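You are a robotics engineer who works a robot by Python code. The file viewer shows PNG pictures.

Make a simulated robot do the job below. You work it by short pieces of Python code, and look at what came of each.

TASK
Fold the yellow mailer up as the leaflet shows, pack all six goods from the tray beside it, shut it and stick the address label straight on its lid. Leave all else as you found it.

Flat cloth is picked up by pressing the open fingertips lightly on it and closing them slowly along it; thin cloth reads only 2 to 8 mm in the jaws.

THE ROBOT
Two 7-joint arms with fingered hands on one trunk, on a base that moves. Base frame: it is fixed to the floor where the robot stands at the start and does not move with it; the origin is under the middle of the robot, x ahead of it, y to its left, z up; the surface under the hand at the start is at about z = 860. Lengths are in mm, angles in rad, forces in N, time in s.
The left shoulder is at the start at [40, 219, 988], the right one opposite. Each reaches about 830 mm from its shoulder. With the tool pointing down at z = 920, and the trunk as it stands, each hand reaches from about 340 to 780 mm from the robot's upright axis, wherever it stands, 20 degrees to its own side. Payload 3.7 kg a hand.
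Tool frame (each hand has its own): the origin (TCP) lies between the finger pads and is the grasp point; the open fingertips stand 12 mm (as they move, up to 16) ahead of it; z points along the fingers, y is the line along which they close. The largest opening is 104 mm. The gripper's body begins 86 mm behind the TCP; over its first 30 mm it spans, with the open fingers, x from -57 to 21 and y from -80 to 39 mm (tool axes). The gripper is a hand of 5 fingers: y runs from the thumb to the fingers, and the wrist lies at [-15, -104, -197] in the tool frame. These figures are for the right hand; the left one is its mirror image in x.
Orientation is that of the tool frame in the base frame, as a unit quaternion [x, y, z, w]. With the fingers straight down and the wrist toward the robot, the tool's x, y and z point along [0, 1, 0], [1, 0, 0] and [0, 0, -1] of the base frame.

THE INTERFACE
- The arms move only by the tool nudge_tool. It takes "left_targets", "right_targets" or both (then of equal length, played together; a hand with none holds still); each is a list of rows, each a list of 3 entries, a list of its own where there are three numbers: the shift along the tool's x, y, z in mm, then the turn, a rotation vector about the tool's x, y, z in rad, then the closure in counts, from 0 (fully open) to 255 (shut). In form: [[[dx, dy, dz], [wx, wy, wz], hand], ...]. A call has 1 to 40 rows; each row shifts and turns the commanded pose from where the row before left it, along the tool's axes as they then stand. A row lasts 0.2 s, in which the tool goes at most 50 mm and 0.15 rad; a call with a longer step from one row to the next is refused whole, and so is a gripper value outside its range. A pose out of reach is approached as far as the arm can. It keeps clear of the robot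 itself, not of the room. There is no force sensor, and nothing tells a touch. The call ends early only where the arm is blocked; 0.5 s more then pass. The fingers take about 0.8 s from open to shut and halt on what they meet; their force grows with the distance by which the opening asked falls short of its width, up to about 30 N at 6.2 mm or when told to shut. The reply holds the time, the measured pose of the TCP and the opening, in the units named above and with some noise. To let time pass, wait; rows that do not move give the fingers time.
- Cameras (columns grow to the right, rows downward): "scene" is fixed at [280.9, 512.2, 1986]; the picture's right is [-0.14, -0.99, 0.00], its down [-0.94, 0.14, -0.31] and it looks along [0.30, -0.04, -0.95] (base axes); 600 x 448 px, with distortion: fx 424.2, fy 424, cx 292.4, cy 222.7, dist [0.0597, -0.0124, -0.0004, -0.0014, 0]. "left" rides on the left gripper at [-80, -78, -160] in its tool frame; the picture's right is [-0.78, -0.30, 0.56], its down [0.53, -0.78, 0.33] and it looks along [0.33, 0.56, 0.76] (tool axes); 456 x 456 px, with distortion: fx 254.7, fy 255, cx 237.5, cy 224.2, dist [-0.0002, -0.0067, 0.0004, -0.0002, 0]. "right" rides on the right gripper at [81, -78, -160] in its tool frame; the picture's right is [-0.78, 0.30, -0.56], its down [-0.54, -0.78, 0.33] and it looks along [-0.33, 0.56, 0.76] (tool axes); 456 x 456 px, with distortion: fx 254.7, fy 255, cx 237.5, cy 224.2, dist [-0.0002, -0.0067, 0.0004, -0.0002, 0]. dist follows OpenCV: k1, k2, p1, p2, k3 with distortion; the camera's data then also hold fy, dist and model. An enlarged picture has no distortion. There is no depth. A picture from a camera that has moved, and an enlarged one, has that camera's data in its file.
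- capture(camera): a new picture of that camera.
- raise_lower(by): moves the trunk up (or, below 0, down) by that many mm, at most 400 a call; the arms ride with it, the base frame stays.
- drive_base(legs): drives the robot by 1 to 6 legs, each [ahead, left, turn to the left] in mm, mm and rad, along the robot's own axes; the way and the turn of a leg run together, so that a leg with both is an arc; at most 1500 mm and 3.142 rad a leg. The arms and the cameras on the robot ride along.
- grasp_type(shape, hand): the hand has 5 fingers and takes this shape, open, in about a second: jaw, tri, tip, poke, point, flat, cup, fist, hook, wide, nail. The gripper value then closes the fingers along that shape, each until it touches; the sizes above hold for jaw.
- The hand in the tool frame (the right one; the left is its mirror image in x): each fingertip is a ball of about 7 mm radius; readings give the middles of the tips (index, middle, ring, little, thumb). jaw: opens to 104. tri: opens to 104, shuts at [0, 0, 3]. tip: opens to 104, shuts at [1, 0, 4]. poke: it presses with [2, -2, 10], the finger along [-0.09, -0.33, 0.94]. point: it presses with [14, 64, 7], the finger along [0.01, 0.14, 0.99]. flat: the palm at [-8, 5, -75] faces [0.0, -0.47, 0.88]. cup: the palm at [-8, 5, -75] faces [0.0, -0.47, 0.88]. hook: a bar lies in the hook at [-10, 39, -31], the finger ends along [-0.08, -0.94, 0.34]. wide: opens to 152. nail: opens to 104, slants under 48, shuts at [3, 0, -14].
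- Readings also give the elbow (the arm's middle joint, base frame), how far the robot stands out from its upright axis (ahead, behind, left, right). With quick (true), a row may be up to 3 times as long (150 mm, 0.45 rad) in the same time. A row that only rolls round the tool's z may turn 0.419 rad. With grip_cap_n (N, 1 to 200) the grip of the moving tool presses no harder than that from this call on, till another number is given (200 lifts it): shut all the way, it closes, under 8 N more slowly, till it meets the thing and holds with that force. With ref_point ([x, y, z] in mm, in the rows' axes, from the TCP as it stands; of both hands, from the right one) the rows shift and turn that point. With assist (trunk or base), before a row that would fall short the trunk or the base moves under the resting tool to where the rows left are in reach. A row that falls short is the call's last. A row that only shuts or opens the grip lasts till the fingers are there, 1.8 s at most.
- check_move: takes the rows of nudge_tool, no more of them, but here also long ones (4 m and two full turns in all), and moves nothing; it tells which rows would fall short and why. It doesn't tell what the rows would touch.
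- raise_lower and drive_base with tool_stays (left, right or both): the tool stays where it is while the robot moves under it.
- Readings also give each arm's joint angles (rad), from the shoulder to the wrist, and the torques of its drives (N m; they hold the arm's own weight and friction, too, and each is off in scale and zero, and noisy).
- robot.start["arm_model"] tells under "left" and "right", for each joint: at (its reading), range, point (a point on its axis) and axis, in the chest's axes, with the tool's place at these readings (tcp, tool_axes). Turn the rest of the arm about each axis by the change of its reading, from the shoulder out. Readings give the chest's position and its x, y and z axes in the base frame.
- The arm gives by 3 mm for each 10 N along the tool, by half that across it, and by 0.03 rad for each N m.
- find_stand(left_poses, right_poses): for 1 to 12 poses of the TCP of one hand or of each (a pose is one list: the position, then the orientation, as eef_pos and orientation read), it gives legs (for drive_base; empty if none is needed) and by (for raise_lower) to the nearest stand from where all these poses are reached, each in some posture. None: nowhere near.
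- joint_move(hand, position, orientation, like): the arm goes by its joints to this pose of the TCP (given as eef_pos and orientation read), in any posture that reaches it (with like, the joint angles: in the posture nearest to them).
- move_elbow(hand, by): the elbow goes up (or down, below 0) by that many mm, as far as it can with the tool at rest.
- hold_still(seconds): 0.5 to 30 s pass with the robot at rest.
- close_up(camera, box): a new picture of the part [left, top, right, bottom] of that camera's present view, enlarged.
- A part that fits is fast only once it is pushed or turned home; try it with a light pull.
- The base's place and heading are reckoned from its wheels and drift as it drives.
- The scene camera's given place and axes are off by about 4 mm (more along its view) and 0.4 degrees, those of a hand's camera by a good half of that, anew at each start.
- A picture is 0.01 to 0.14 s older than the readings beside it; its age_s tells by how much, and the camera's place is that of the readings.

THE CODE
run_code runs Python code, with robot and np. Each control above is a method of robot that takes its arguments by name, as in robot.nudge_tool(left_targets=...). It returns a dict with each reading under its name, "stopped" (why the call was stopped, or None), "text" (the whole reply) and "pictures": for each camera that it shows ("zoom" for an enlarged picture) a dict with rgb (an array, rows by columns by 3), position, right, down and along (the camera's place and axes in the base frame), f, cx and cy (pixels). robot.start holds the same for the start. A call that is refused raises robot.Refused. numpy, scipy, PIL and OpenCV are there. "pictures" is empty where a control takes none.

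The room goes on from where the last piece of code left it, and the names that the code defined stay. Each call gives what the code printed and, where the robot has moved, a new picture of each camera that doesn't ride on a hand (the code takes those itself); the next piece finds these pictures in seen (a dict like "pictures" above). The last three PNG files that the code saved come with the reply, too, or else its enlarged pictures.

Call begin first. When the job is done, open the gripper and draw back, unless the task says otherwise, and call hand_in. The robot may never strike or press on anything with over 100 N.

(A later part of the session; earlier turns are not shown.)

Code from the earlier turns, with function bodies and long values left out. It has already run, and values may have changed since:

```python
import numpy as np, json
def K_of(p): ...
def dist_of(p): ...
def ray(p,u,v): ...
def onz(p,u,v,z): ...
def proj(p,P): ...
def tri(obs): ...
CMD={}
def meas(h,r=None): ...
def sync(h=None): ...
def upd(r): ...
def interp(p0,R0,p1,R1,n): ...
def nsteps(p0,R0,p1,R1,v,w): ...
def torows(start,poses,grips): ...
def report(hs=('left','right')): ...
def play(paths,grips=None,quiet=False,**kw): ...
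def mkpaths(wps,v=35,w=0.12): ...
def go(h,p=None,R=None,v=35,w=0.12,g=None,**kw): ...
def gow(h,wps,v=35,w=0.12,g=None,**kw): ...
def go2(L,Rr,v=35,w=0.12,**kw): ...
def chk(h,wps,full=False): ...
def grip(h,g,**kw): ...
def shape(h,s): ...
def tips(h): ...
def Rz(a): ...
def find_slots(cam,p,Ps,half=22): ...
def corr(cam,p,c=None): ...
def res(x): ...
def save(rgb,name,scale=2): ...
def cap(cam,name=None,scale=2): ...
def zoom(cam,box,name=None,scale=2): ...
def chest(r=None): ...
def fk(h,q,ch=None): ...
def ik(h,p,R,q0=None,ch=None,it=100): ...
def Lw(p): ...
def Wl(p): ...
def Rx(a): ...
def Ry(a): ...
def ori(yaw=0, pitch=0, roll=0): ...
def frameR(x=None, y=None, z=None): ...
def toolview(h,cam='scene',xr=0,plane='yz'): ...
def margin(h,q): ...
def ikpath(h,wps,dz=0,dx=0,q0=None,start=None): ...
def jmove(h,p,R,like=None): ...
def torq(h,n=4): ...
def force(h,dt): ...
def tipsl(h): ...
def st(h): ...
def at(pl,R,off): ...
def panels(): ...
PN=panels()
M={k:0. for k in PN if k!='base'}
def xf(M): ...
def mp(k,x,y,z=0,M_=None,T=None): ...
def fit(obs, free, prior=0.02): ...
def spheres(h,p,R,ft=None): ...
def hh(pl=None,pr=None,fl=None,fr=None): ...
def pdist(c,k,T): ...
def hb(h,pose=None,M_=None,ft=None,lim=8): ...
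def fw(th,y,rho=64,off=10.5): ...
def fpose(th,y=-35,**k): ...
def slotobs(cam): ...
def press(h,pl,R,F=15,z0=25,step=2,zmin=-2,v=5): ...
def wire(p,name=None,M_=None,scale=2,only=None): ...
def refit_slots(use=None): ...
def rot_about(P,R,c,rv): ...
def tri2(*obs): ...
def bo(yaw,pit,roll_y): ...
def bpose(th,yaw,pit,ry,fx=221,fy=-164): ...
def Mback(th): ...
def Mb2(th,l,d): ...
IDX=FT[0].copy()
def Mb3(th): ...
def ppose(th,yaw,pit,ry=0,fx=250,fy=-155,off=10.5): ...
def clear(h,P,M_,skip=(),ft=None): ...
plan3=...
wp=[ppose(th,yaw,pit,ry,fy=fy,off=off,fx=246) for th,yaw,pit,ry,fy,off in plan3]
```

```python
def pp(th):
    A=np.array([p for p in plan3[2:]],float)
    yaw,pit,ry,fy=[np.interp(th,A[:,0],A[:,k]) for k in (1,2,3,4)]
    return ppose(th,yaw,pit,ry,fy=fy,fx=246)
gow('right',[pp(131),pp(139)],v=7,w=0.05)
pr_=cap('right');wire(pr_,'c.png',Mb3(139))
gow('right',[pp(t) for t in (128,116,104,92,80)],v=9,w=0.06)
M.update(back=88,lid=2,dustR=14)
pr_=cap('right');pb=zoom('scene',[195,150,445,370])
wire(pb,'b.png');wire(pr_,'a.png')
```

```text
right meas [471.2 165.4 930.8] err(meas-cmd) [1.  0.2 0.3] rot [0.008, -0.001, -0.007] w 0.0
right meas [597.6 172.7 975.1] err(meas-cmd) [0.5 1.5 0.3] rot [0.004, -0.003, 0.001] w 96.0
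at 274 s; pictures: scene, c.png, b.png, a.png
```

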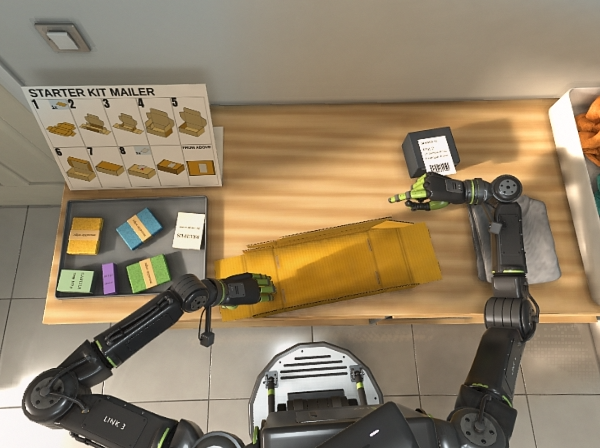

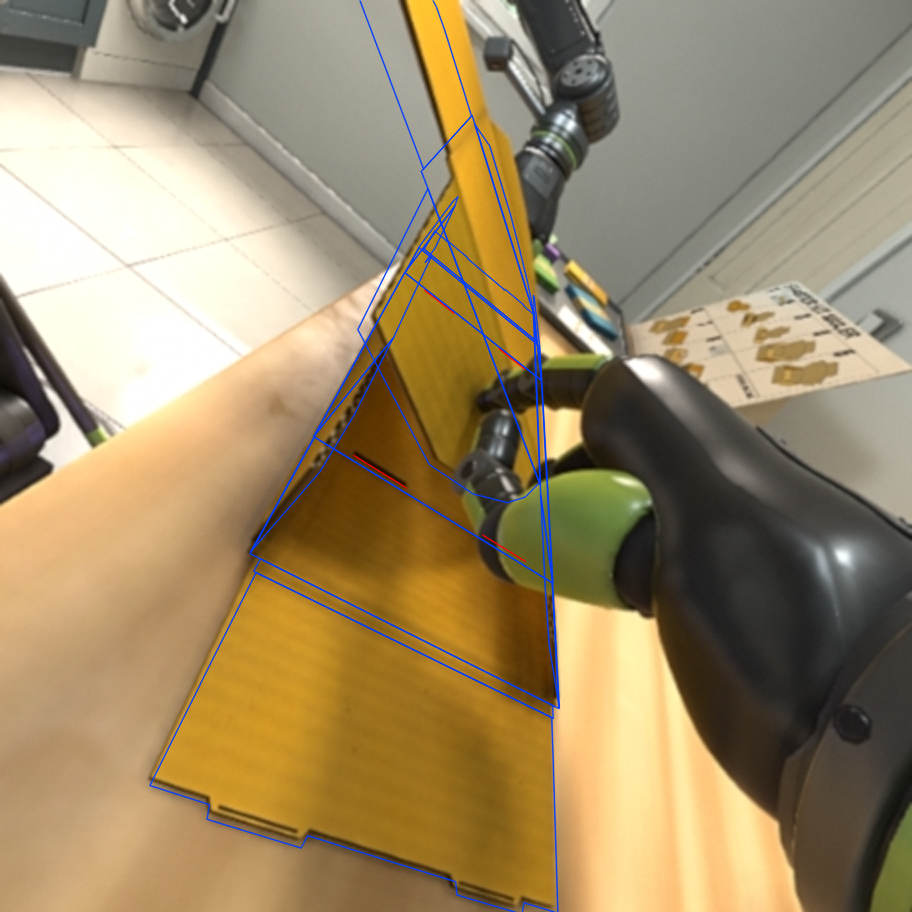

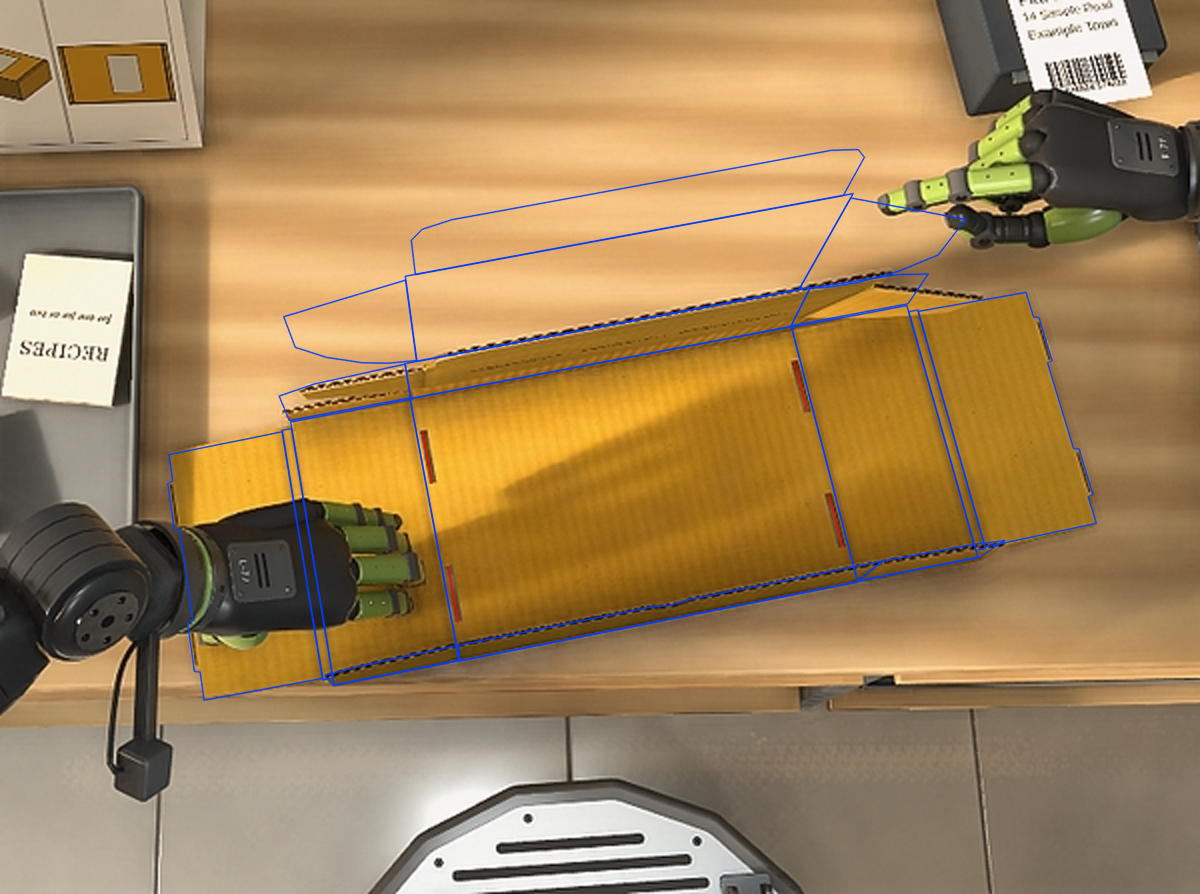

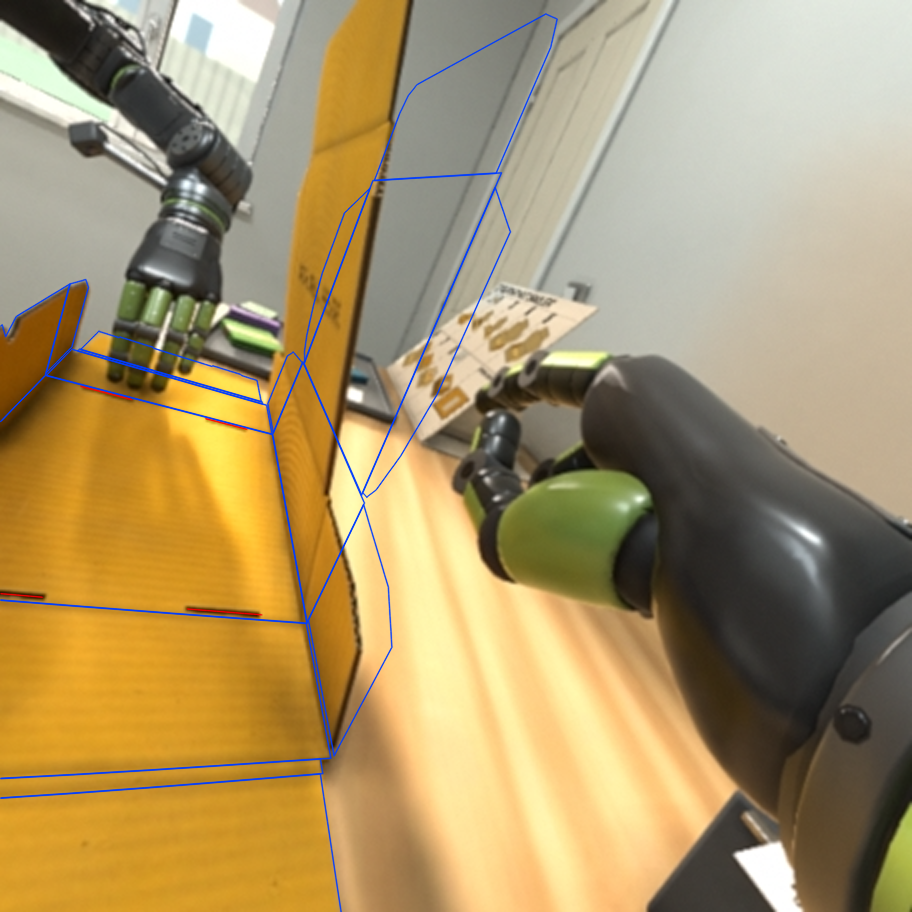

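```python
fit([(pr_,329,498,'back',166,-131),(pr_,360,650,'earBR',148,-213),(pr_,390,121,'lid',335.5,-123.5),(pr_,313,152,'lid',335.5,123.5),(pb,302,391,'dustL',305,192.5),(pb,982,298,'dustR',305,-192.5),(pb,875,285,'dustR',329,-123.5),(pb,660,314,'tuck',409,0),(pb,284,413,'earBL',148,213)],['back','lid','dustR','dustL','tuck'])
upd(robot.hold_still(seconds=10))
pr_=cap('right');pb=zoom('scene',[195,150,445,370])
wire(pb,'b.png');wire(pr_,'a.png')
```

```text
{'back': 100.4, 'lid': 1.2, 'dustR': 14.2, 'dustL': -1.9, 'tuck': -0.1} res [1.2 1.  2.6 1.6 3.1 0.8 1.7 5.3 2. ]
at 284 s; pictures: scene, b.png, a.png
```

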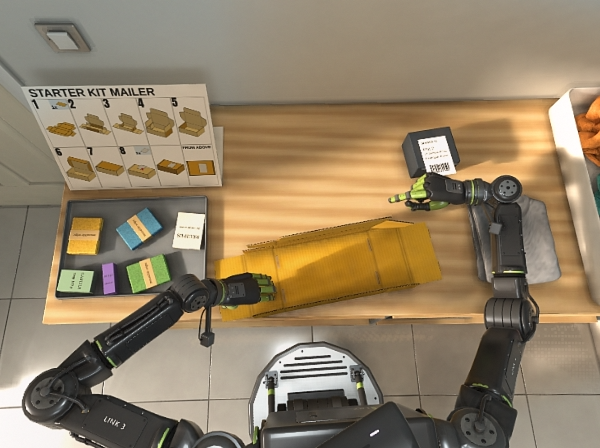

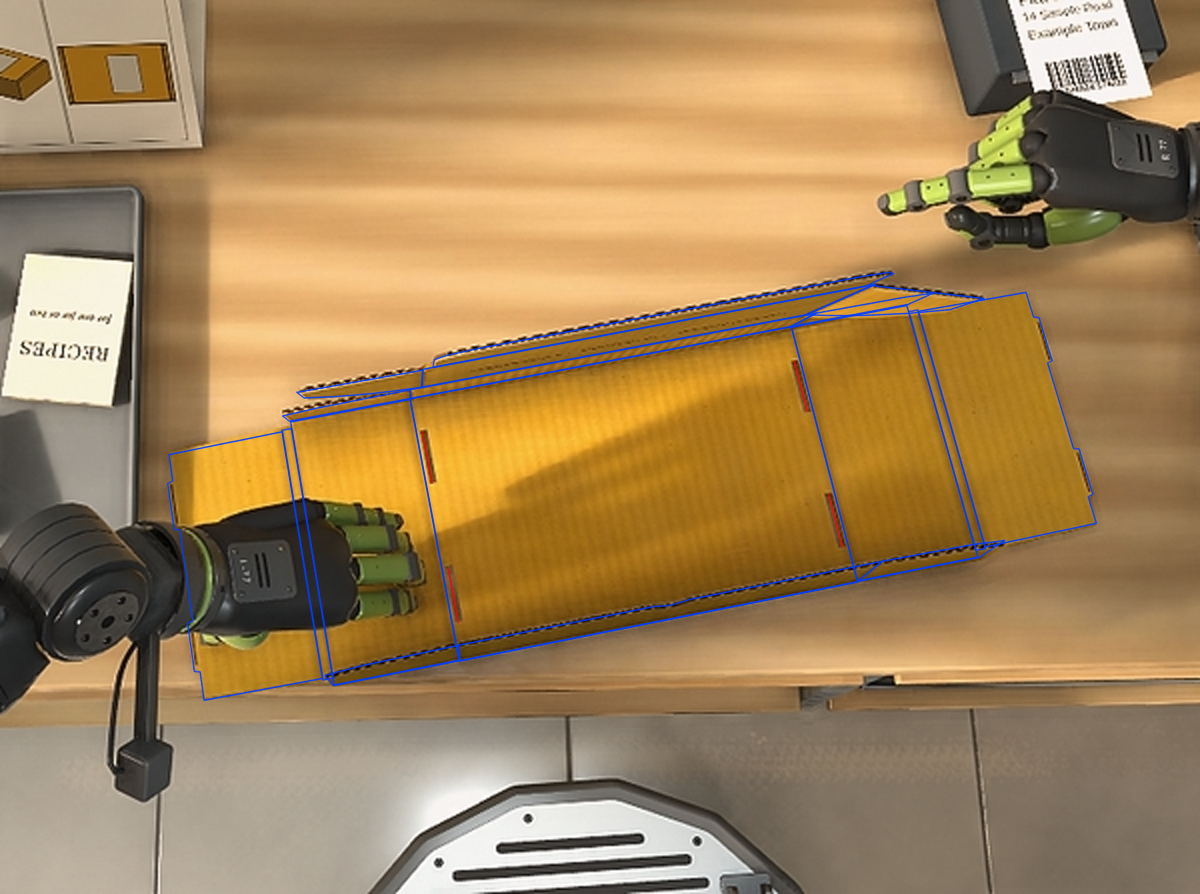

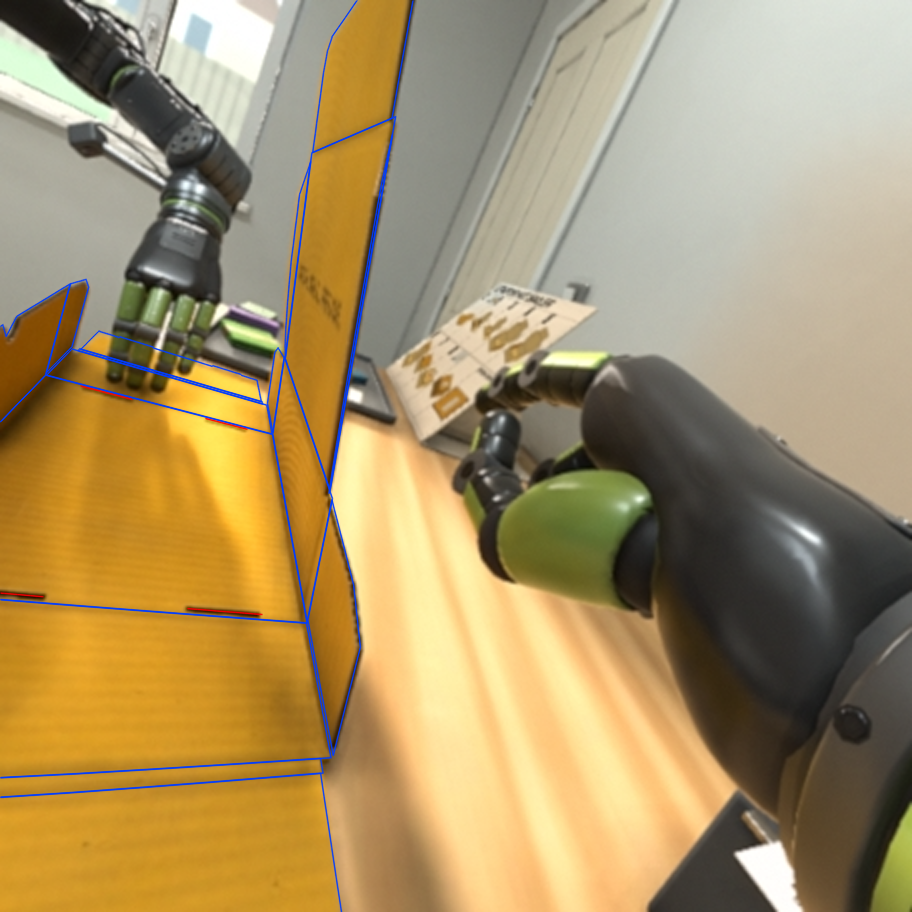

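```python
def ipose(th,yaw=25,pit=45,fx=225,fy=-70,off=7.5,lid=0):
    return at(mp('lid',fx,fy,off,M_=dict(M,back=th,lid=lid)),bo(yaw,pit,0),IDX)
p,R=CMD['right']
wp=[at([90,-260,170],bo(70,45,0),IDX),at([-10,-250,175],bo(45,45,0),IDX),ipose(100,off=45),ipose(100,off=14)]
for P in wp+[ipose(t) for t in (100,)]: print(hb('right',P,lim=25),hh(pr=P))
for t in (80,60,45): print(t,hb('right',ipose(t),dict(M,back=t,lid=0),lim=25))
if chk('right',wp+[ipose(t) for t in (80,60,45)]):
    gow('right',wp,v=25)
    gow('right',[ipose(t) for t in (90,80,70,62)],v=8)
    M2=dict(M,back=64,lid=-3);wire(cap('right'),'c.png',M2)
    gow('right',[ipose(t) for t in (75,88,102)],v=9)
    pr_=cap('right');pb=zoom('scene',[195,150,445,370])
    M.update(back=95,lid=0)
    wire(pb,'b.png');wire(pr_,'a.png')
```

```text
{} (428, 19, 17)
{} (395, 19, 17)
{} (237, 19, 17)
{'lid': (3, 17)} (247, 19, 17)
{'lid': (-4, 17)} (249, 29, 17)
80 {'lid': (-1, 17)}
60 {'lid': (0, 17), 'dustR': (22, 27)}
45 {'lid': (0, 17), 'earFR': (25, 0), 'dustR': (14, 27)}
right every row is in reach
right meas [509.8 282.  950.9] err(meas-cmd) [ 0.3 -0.2 -0.4] rot [0.003, -0.003, -0.002] w 96.0
right meas [606.  286.9 944.8] err(meas-cmd) [1.3 0.4 1.5] rot [0.002, -0.004, -0.0] w 96.0
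right meas [510.6 283.  951.5] err(meas-cmd) [-0.7  0.7  0.3] rot [0.002, -0.003, 0.001] w 96.0
at 295 s; pictures: scene, c.png, b.png, a.png
```

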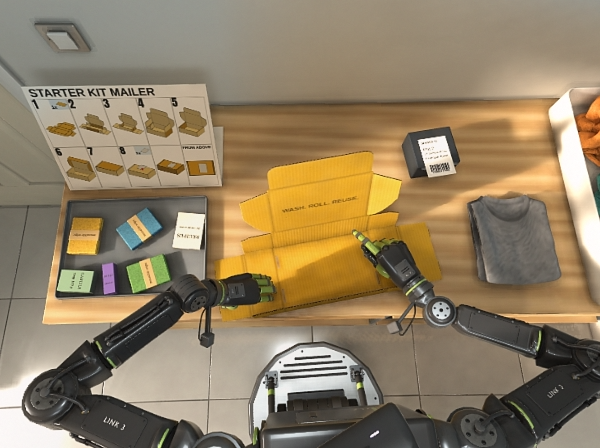

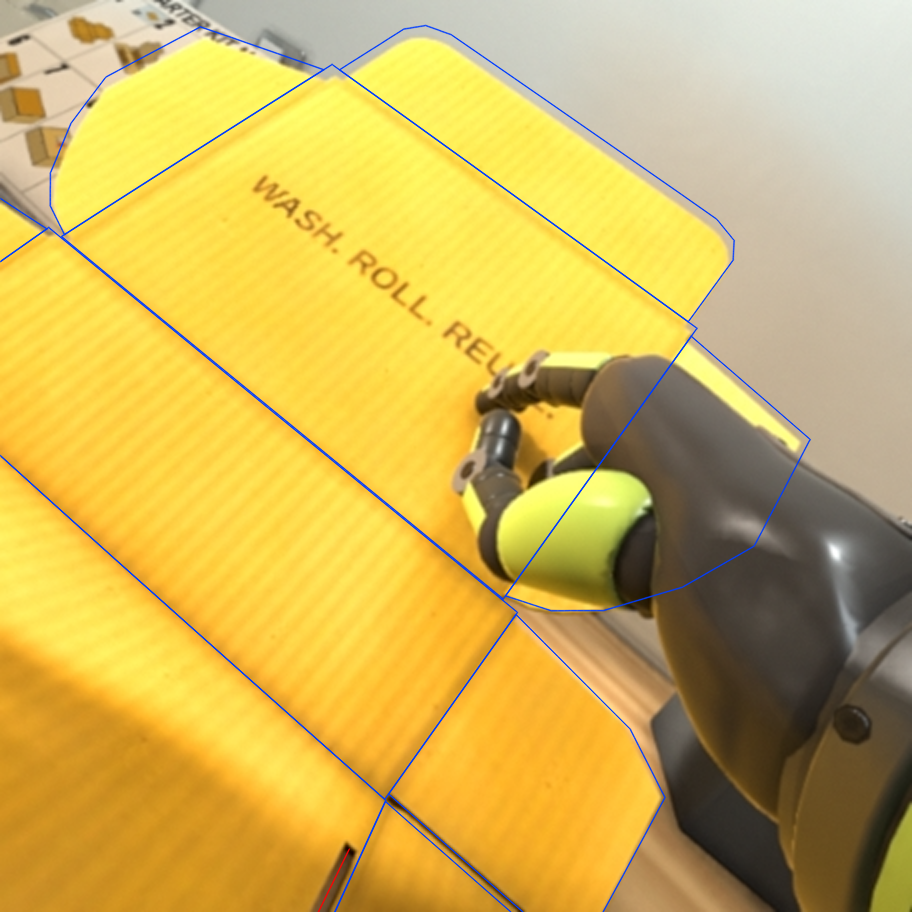

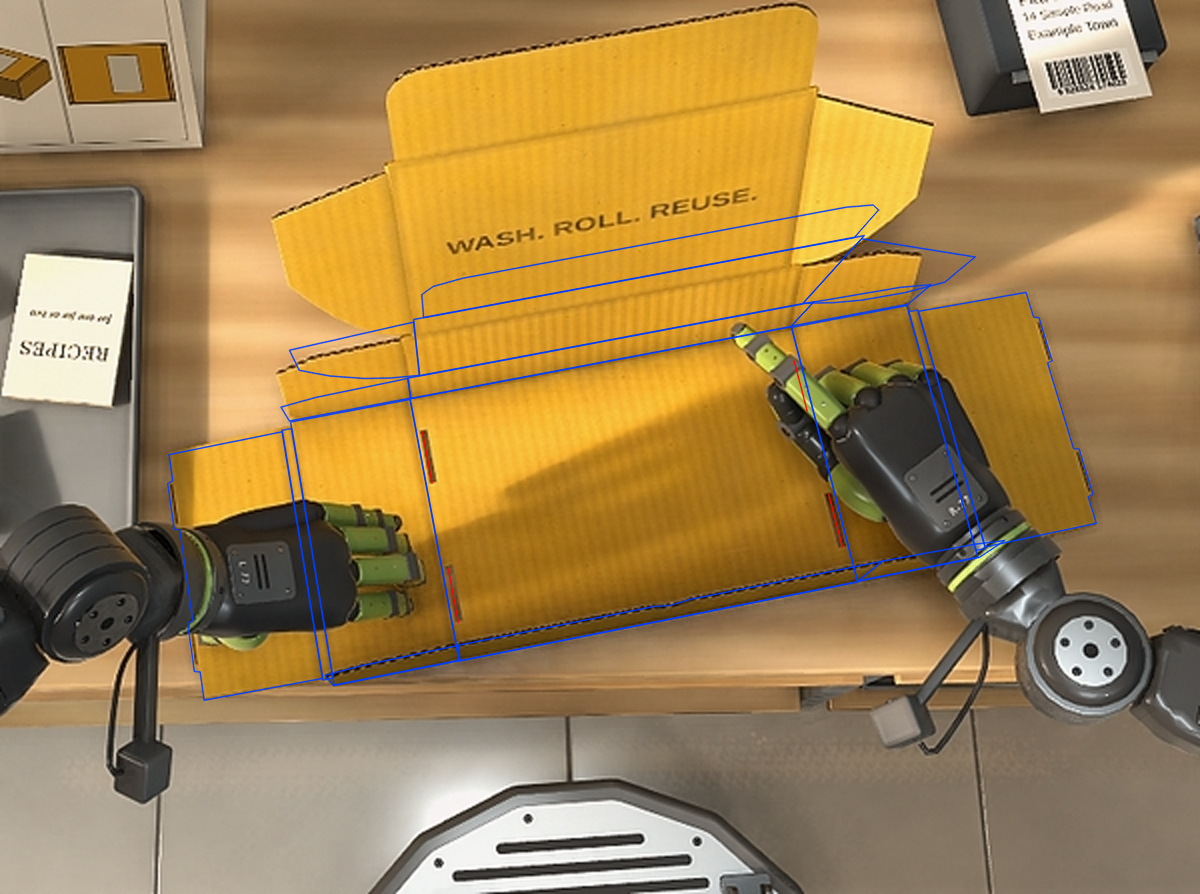

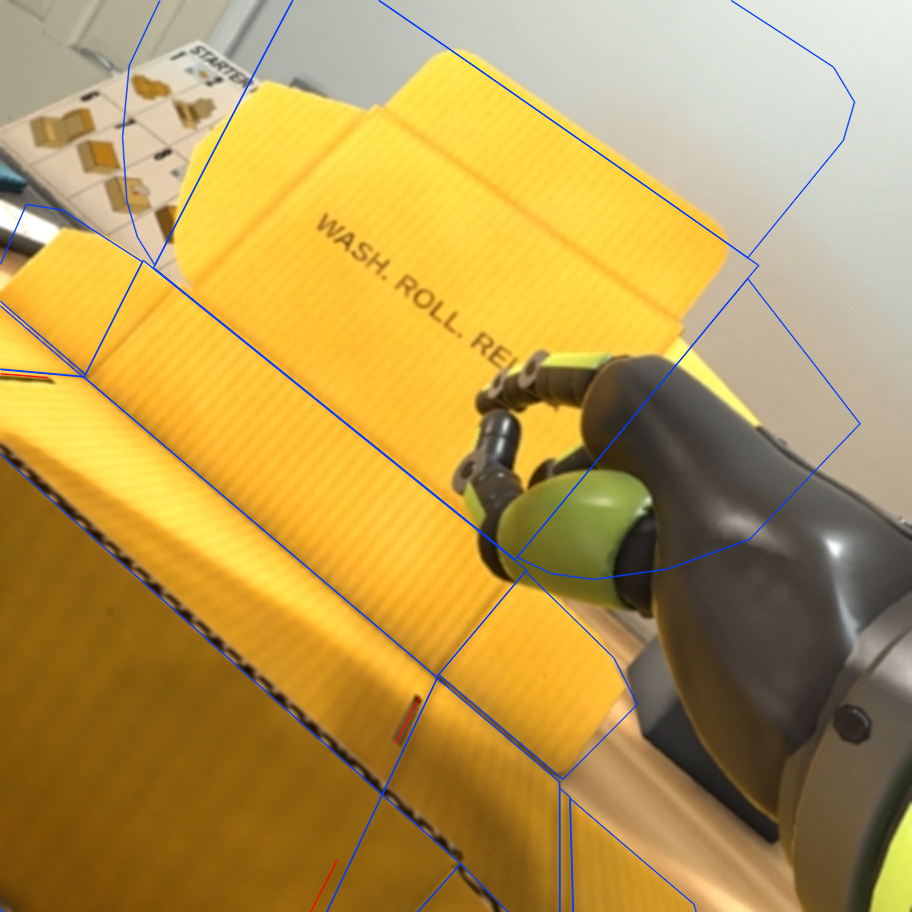

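```python
def fitback(obs): fit(obs,['back','lid','dustR','dustL'])
fit([(pb,800,265,'back',166,-131),(pb,385,165,'lid',335.5,123.5),(pb,817,88,'lid',335.5,-123.5),(pb,273,217,'dustL',305,192.5),(pb,934,124,'dustR',305,-192.5),(pr_,376,106,'lid',335.5,123.5),(pr_,684,329,'lid',335.5,-123.5),(pb,920,254,'earBR',148,-213),(pb,277,373,'earBL',148,213)],['back','lid','dustR','dustL'])
def Mb3(th):
    s=np.clip((th-90)/30,0,1);return dict(M,back=th,lid=-1+9*s,dustR=14+8*s)
wp=[at([10,-250,175],bo(45,45,0),IDX),at([100,-260,170],bo(60,50,-10),IDX),ppose(72,66,58,-20,fy=-220,off=18,fx=246),ppose(72,68,56,-19,fy=-175,off=18,fx=246)]
for P in wp: print(hb('right',P,lim=25))
if chk('right',wp):
    gow('right',wp[:3],v=25);gow('right',wp[3:],v=10)
    gow('right',[pp(t) for t in (75,85,95)],v=8)
    wire(cap('right'),'c.png',dict(M,back=95,lid=-1))
    gow('right',[pp(t) for t in (85,75)],v=8)
    pr_=cap('right');pb=zoom('scene',[195,150,445,370])
    M.update(back=88)
    wire(pb,'b.png');wire(pr_,'a.png')
```

```text
{'back': 74.5, 'lid': -2.8, 'dustR': 15.8, 'dustL': -0.8} res [2.2 1.9 2.1 2.9 0.4 2.9 1.8 0.8 1.9]
{}
{}
{}
{'dustR': (12, 16)}
right every row is in reach
right meas [614.5 132.2 965.8] err(meas-cmd) [1.1 1.1 0.5] rot [-0.001, -0.001, -0.003] w 96.0
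right meas [623.5 174.9 963.2] err(meas-cmd) [0.  1.3 0.8] rot [0.001, -0.001, -0.005] w 96.0
right meas [570.5 169.2 981.4] err(meas-cmd) [ 0.2 -0.4 -0.3] rot [0.003, -0.001, -0.0] w 96.0
right meas [613.7 174.6 969.1] err(meas-cmd) [0.3 1.3 0.4] rot [-0.002, -0.0, 0.002] w 96.0
at 305 s; pictures: scene, c.png, b.png, a.png
```

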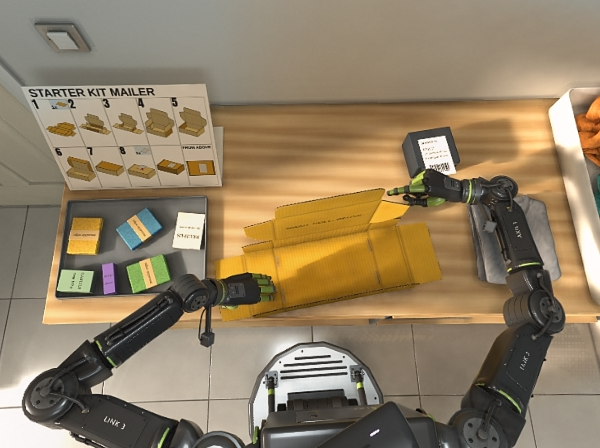

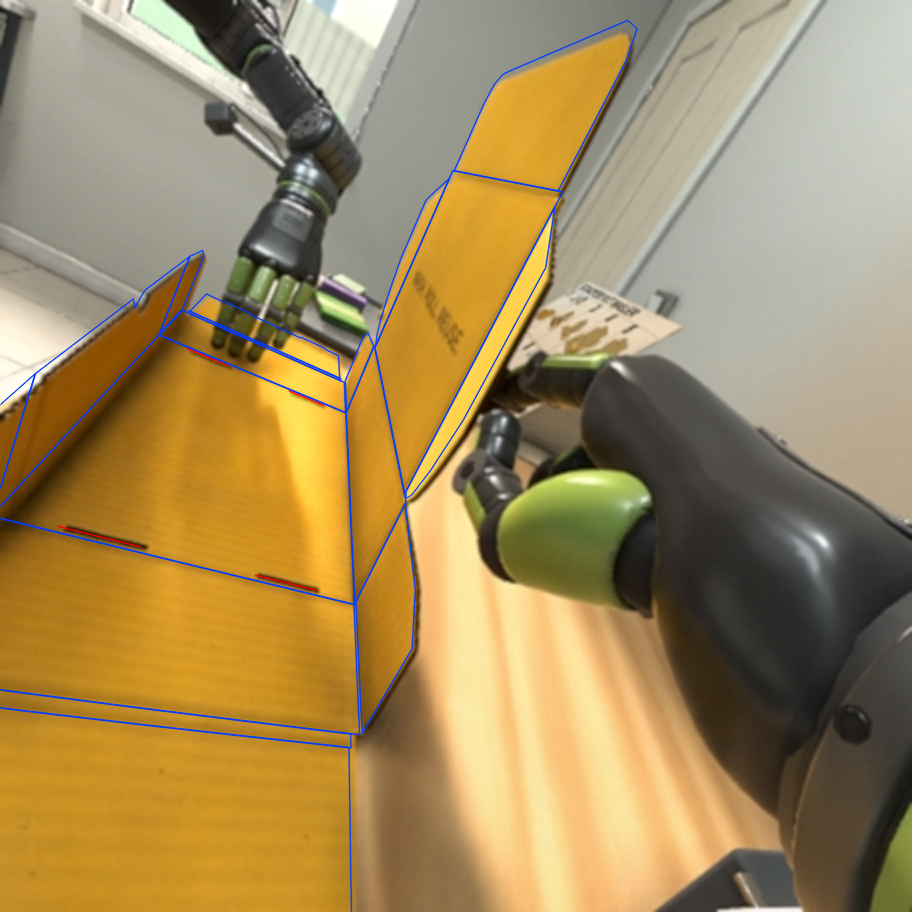

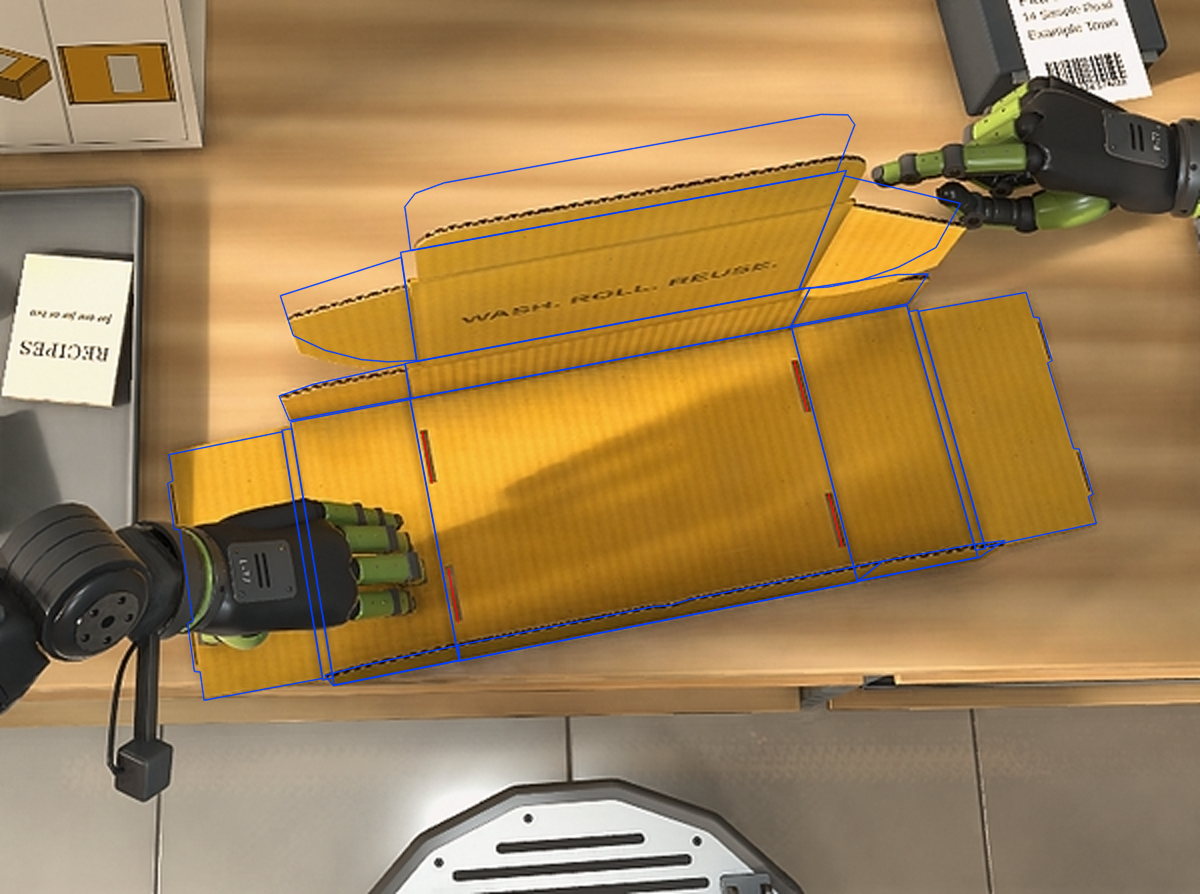

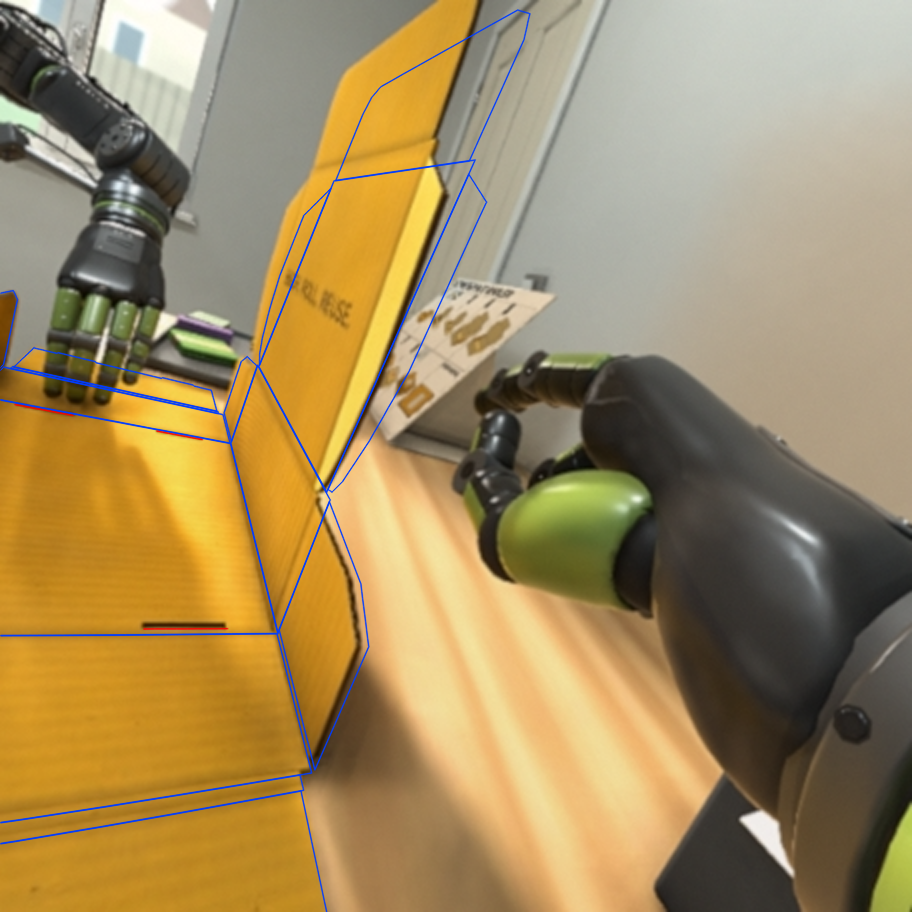

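```python
M.update(back=91,lid=-0.5,dustR=15,dustL=-1,tuck=0)
def dpose(th,d,off=7.5,yaw=35,pit=45): return at(mp('dustR',250,-181,off,M_=dict(M,back=th,dustR=d)),bo(yaw,pit,0),IDX)
wp=[at([120,-260,175],bo(60,50,-10),IDX),at([10,-250,175],bo(45,45,0),IDX),dpose(91,15,30),dpose(91,15,12)]
for P in wp: print(hb('right',P,lim=25))
if chk('right',wp):
    gow('right',wp,v=25)
    gow('right',[dpose(88,8),dpose(84,0),dpose(80,-7)],v=6)
    wire(cap('right'),'c.png',dict(M,back=80,dustR=-7))
    gow('right',[dpose(91,15,30)],v=10)
    pr_=cap('right');pb=zoom('scene',[195,150,445,370])
    M.update(back=82,dustR=2)
    wire(pb,'b.png');wire(pr_,'a.png')
```

```text
{}
{}
{'dustR': (22, 17)}
{'dustR': (4, 17)}
right every row is in reach
right meas [528.9 172.6 981.5] err(meas-cmd) [-0.5  0.8  0.9] rot [0.001, -0.003, 0.006] w 96.0
right meas [585.9 168.7 977.8] err(meas-cmd) [-0.7 -0.1 -0.5] rot [0.001, -0.003, 0.006] w 96.0
right meas [509.5 175.1 982.3] err(meas-cmd) [-2.3 -0.5  1.9] rot [0.001, -0.004, 0.003] w 96.0
at 315 s; pictures: scene, c.png, b.png, a.png
```

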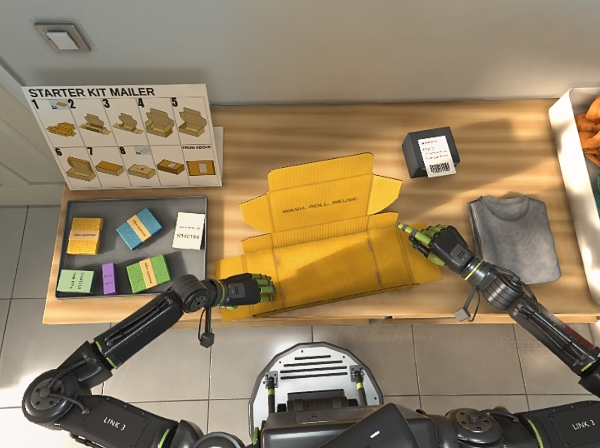

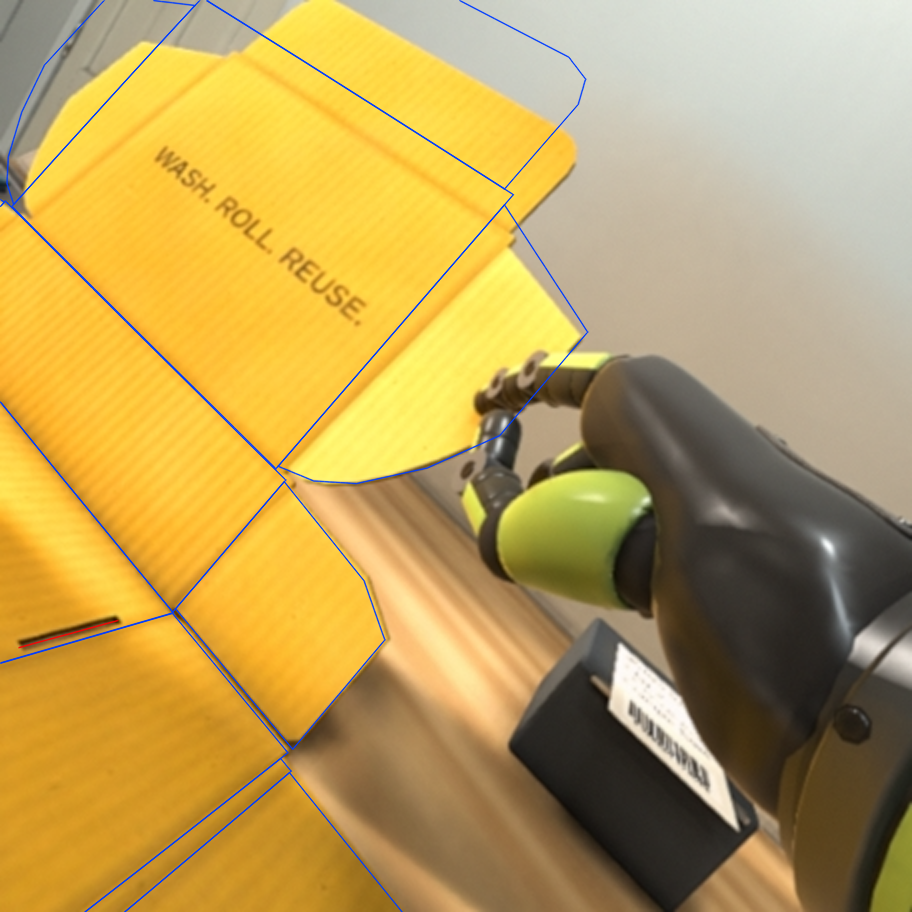

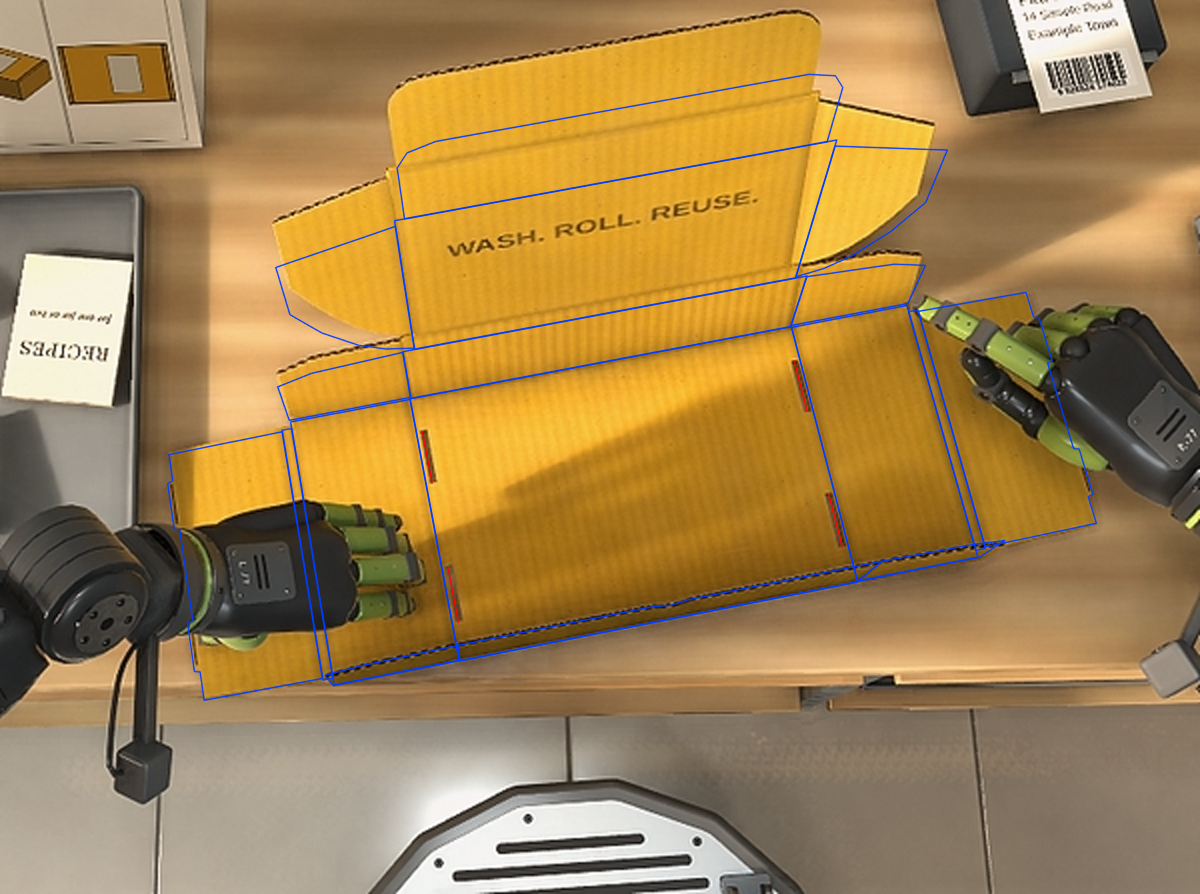

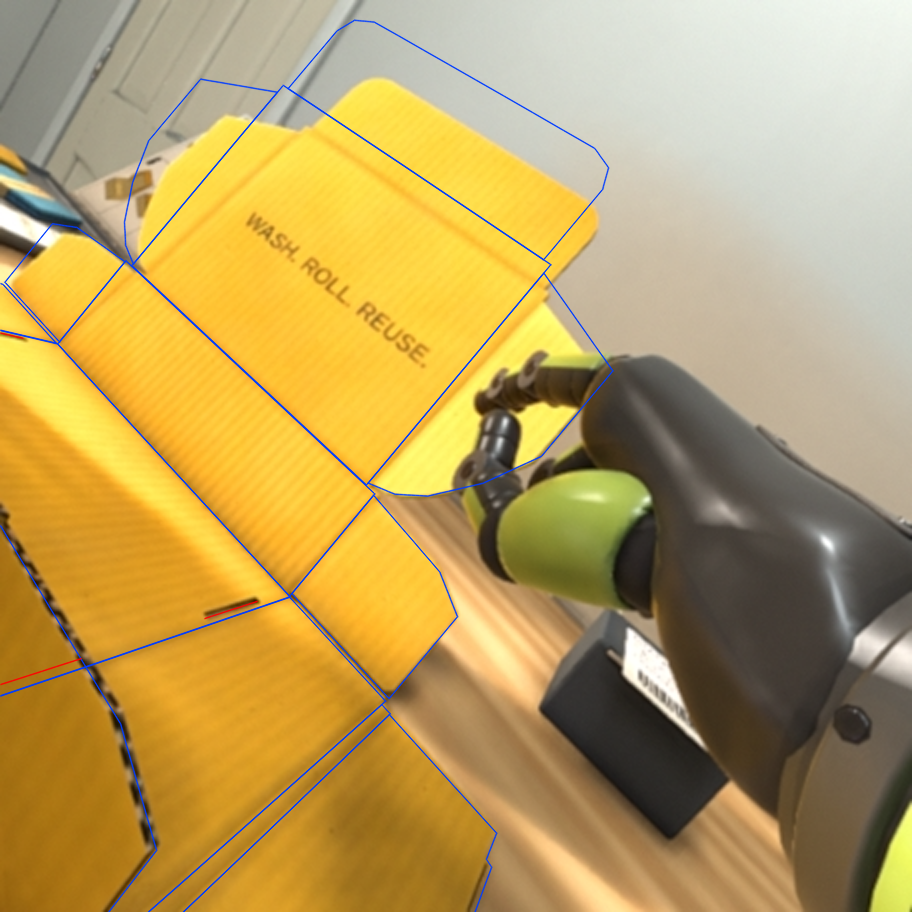

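```python
M.update(back=75,lid=-3,dustR=14)
def dp_plan(h,states,off,grid,skip,ft=None,want=12,sm=25,q0=None,verbose=True,extra=None):
    """states: list of (M_,point); grid: list of (yaw,pit,ry)"""
    Rs=[bo(*g) for g in grid];cands=[]
    for M_,pt_ in states:
        cs=[];T=xf(M_)
        for gi,R in enumerate(Rs):
            P=at(pt_,R,off);c,r=spheres(h,*P,ft);keep=[i for i in range(len(c)) if i not in skip];c=c[keep];r=r[keep]
            cl=(c[:,2]-r).min()
            if extra: cl=min(cl,extra(c,r))
            for k in PN:
                if cl<3: break
                Rk_,t=T[k];q=(c-t)@Rk_
                near=np.abs(q[:,2])-r<want+4
                if near.any(): cl=min(cl,(pdist(c[near],k,T)-r[near]).min())
            if cl<3: continue
            q,e=ik(h,*P,q0=q0,it=30)
            if e>0.003: continue
            mg=min(margin(h,q).min(),q[3]-0.45)
            if mg<0.12: continue
            cs.append((gi,max(0,want-cl)*2+max(0,0.45-mg)*40,cl,mg))
        if not cs: print('no candidate for',pt_);return None
        cands.append(cs)
    cost=np.array([c[1] for c in cands[0]]);back=[]
    for a,b in zip(cands,cands[1:]):
        Qa=np.array([Rs[c[0]].as_quat() for c in a]);Qb=np.array([Rs[c[0]].as_quat() for c in b])
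        ang=2*np.arccos(np.clip(np.abs(Qa@Qb.T),0,1))
        tot=cost[:,None]+sm*ang**2*4;back.append(tot.argmin(0));cost=tot.min(0)+np.array([c[1] for c in b])
    j=int(cost.argmin());idx=[j]
    for bk in back[::-1]: j=int(bk[j]);idx.append(j)
    idx=idx[::-1];out=[]
    for cs,j,(M_,pt_) in zip(cands,idx,states):
        out.append(grid[cs[j][0]])
        if verbose: print(grid[cs[j][0]],'clear %.0f margin %.2f'%cs[j][2:],np.array(pt_))
    return out
import time,itertools
def disp(c,r):
    lo=np.array([200,-390,0]);hi=np.array([350,-275,84])
    return (np.linalg.norm(c-np.clip(c,lo,hi),axis=1)-r).min()-5
def earstate(n,phi,wall,rho,hgt=52,off=10.5):
    s=1 if n[-1]=='L' else -1;f=n[3]=='F'
    M_=dict(M,**{n:phi,('front' if f else 'back'):wall})
    return M_,mp(n,(-1 if f else 1)*(88+hgt),s*(131+rho),-off,M_=M_)
EB=[(0,76,68,16),(20,84,66,10.5),(45,87,64,10.5),(70,87,62,10.5),(95,87,62,10.5),(120,85,62,10.5),(142,83,62,10.5)]
sts=[earstate('earBR',ph_,w,rho,48,off) for ph_,w,rho,off in EB]
t=time.time()
grid=list(itertools.product((45,60,75,90),(0,15,30,45,60),(-40,-20,0,20)))
oB=dp_plan('right',sts,IDX,grid,(15,16,17),extra=disp);print(time.time()-t)
```

```text
(60, 45, -20) clear 12 margin 0.55 [ 125.8 -202.6   45.2]
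(60, 45, -20) clear 15 margin 0.76 [  91.1 -204.8   51.6]
(60, 45, -20) clear 18 margin 0.93 [  62.  -195.6   52.4]
(60, 45, -20) clear 32 margin 1.00 [  42.5 -176.3   53.3]
(60, 45, -20) clear 32 margin 0.90 [  31.1 -151.6   53.7]
(60, 45, -20) clear 34 margin 0.86 [  33.1 -124.1   55.5]
(60, 45, -20) clear 35 margin 0.87 [  44.6 -102.    55.8]
3.751396656036377
at 315 s; pictures: none, as the robot has not moved
```

```python
Re=bo(60,45,-20)
def earpath(n,tab,R,off,step=12,hgt=48):
    A=np.array(tab,float);out=[]
    for ph_ in list(np.arange(A[0,0],A[-1,0],step))+[A[-1,0]]:
        w,rho,o=[np.interp(ph_,A[:,0],A[:,k]) for k in (1,2,3)]
        out.append(at(earstate(n,ph_,w,rho,hgt,o)[1],R,off))
    return out
path=earpath('earBR',EB,Re,IDX)
s0=sts[0][1]
pre=[at([60,-270,130],Re,IDX),at(s0+[8,-45,15],Re,IDX),at(s0+[4,-30,0],Re,IDX)]
for P in pre: print(hb('right',P,lim=20),disp(*spheres('right',*P)))
if chk('right',pre+path):
    gow('right',pre,v=20);gow('right',path[:1],v=10)
    gow('right',path[1:5],v=8)
    wire(cap('right'),'c.png',dict(M,earBR=48,back=86))
    gow('right',path[5:],v=8)
    pb=zoom('scene',[195,150,445,370]);wire(pb,'b.png',dict(M,earBR=142,back=83));wire(cap('right'),'a.png',dict(M,earBR=142,back=83))
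```

```text
{} 111.53801868868443
{} 25.311640168590742
{'earBR': (12, 17)} 29.31164016859077
right every row is in reach
right meas [592.7 112.7 869.4] err(meas-cmd) [ 1.6 -0.4  2. ] rot [-0.002, -0.005, -0.001] w 96.0
right meas [588.3 142.7 867.9] err(meas-cmd) [-1.4 -0.6  0.5] rot [-0.002, -0.005, -0.001] w 96.0
right meas [522.2 157.3 875.7] err(meas-cmd) [-1.8 -0.6  1. ] rot [-0.002, -0.003, -0.002] w 0.2
right meas [516.8 251.3 879.6] err(meas-cmd) [-0.6  0.8  1.6] rot [0.0, -0.004, -0.001] w 0.2
at 325 s; pictures: scene, c.png, b.png, a.png
```

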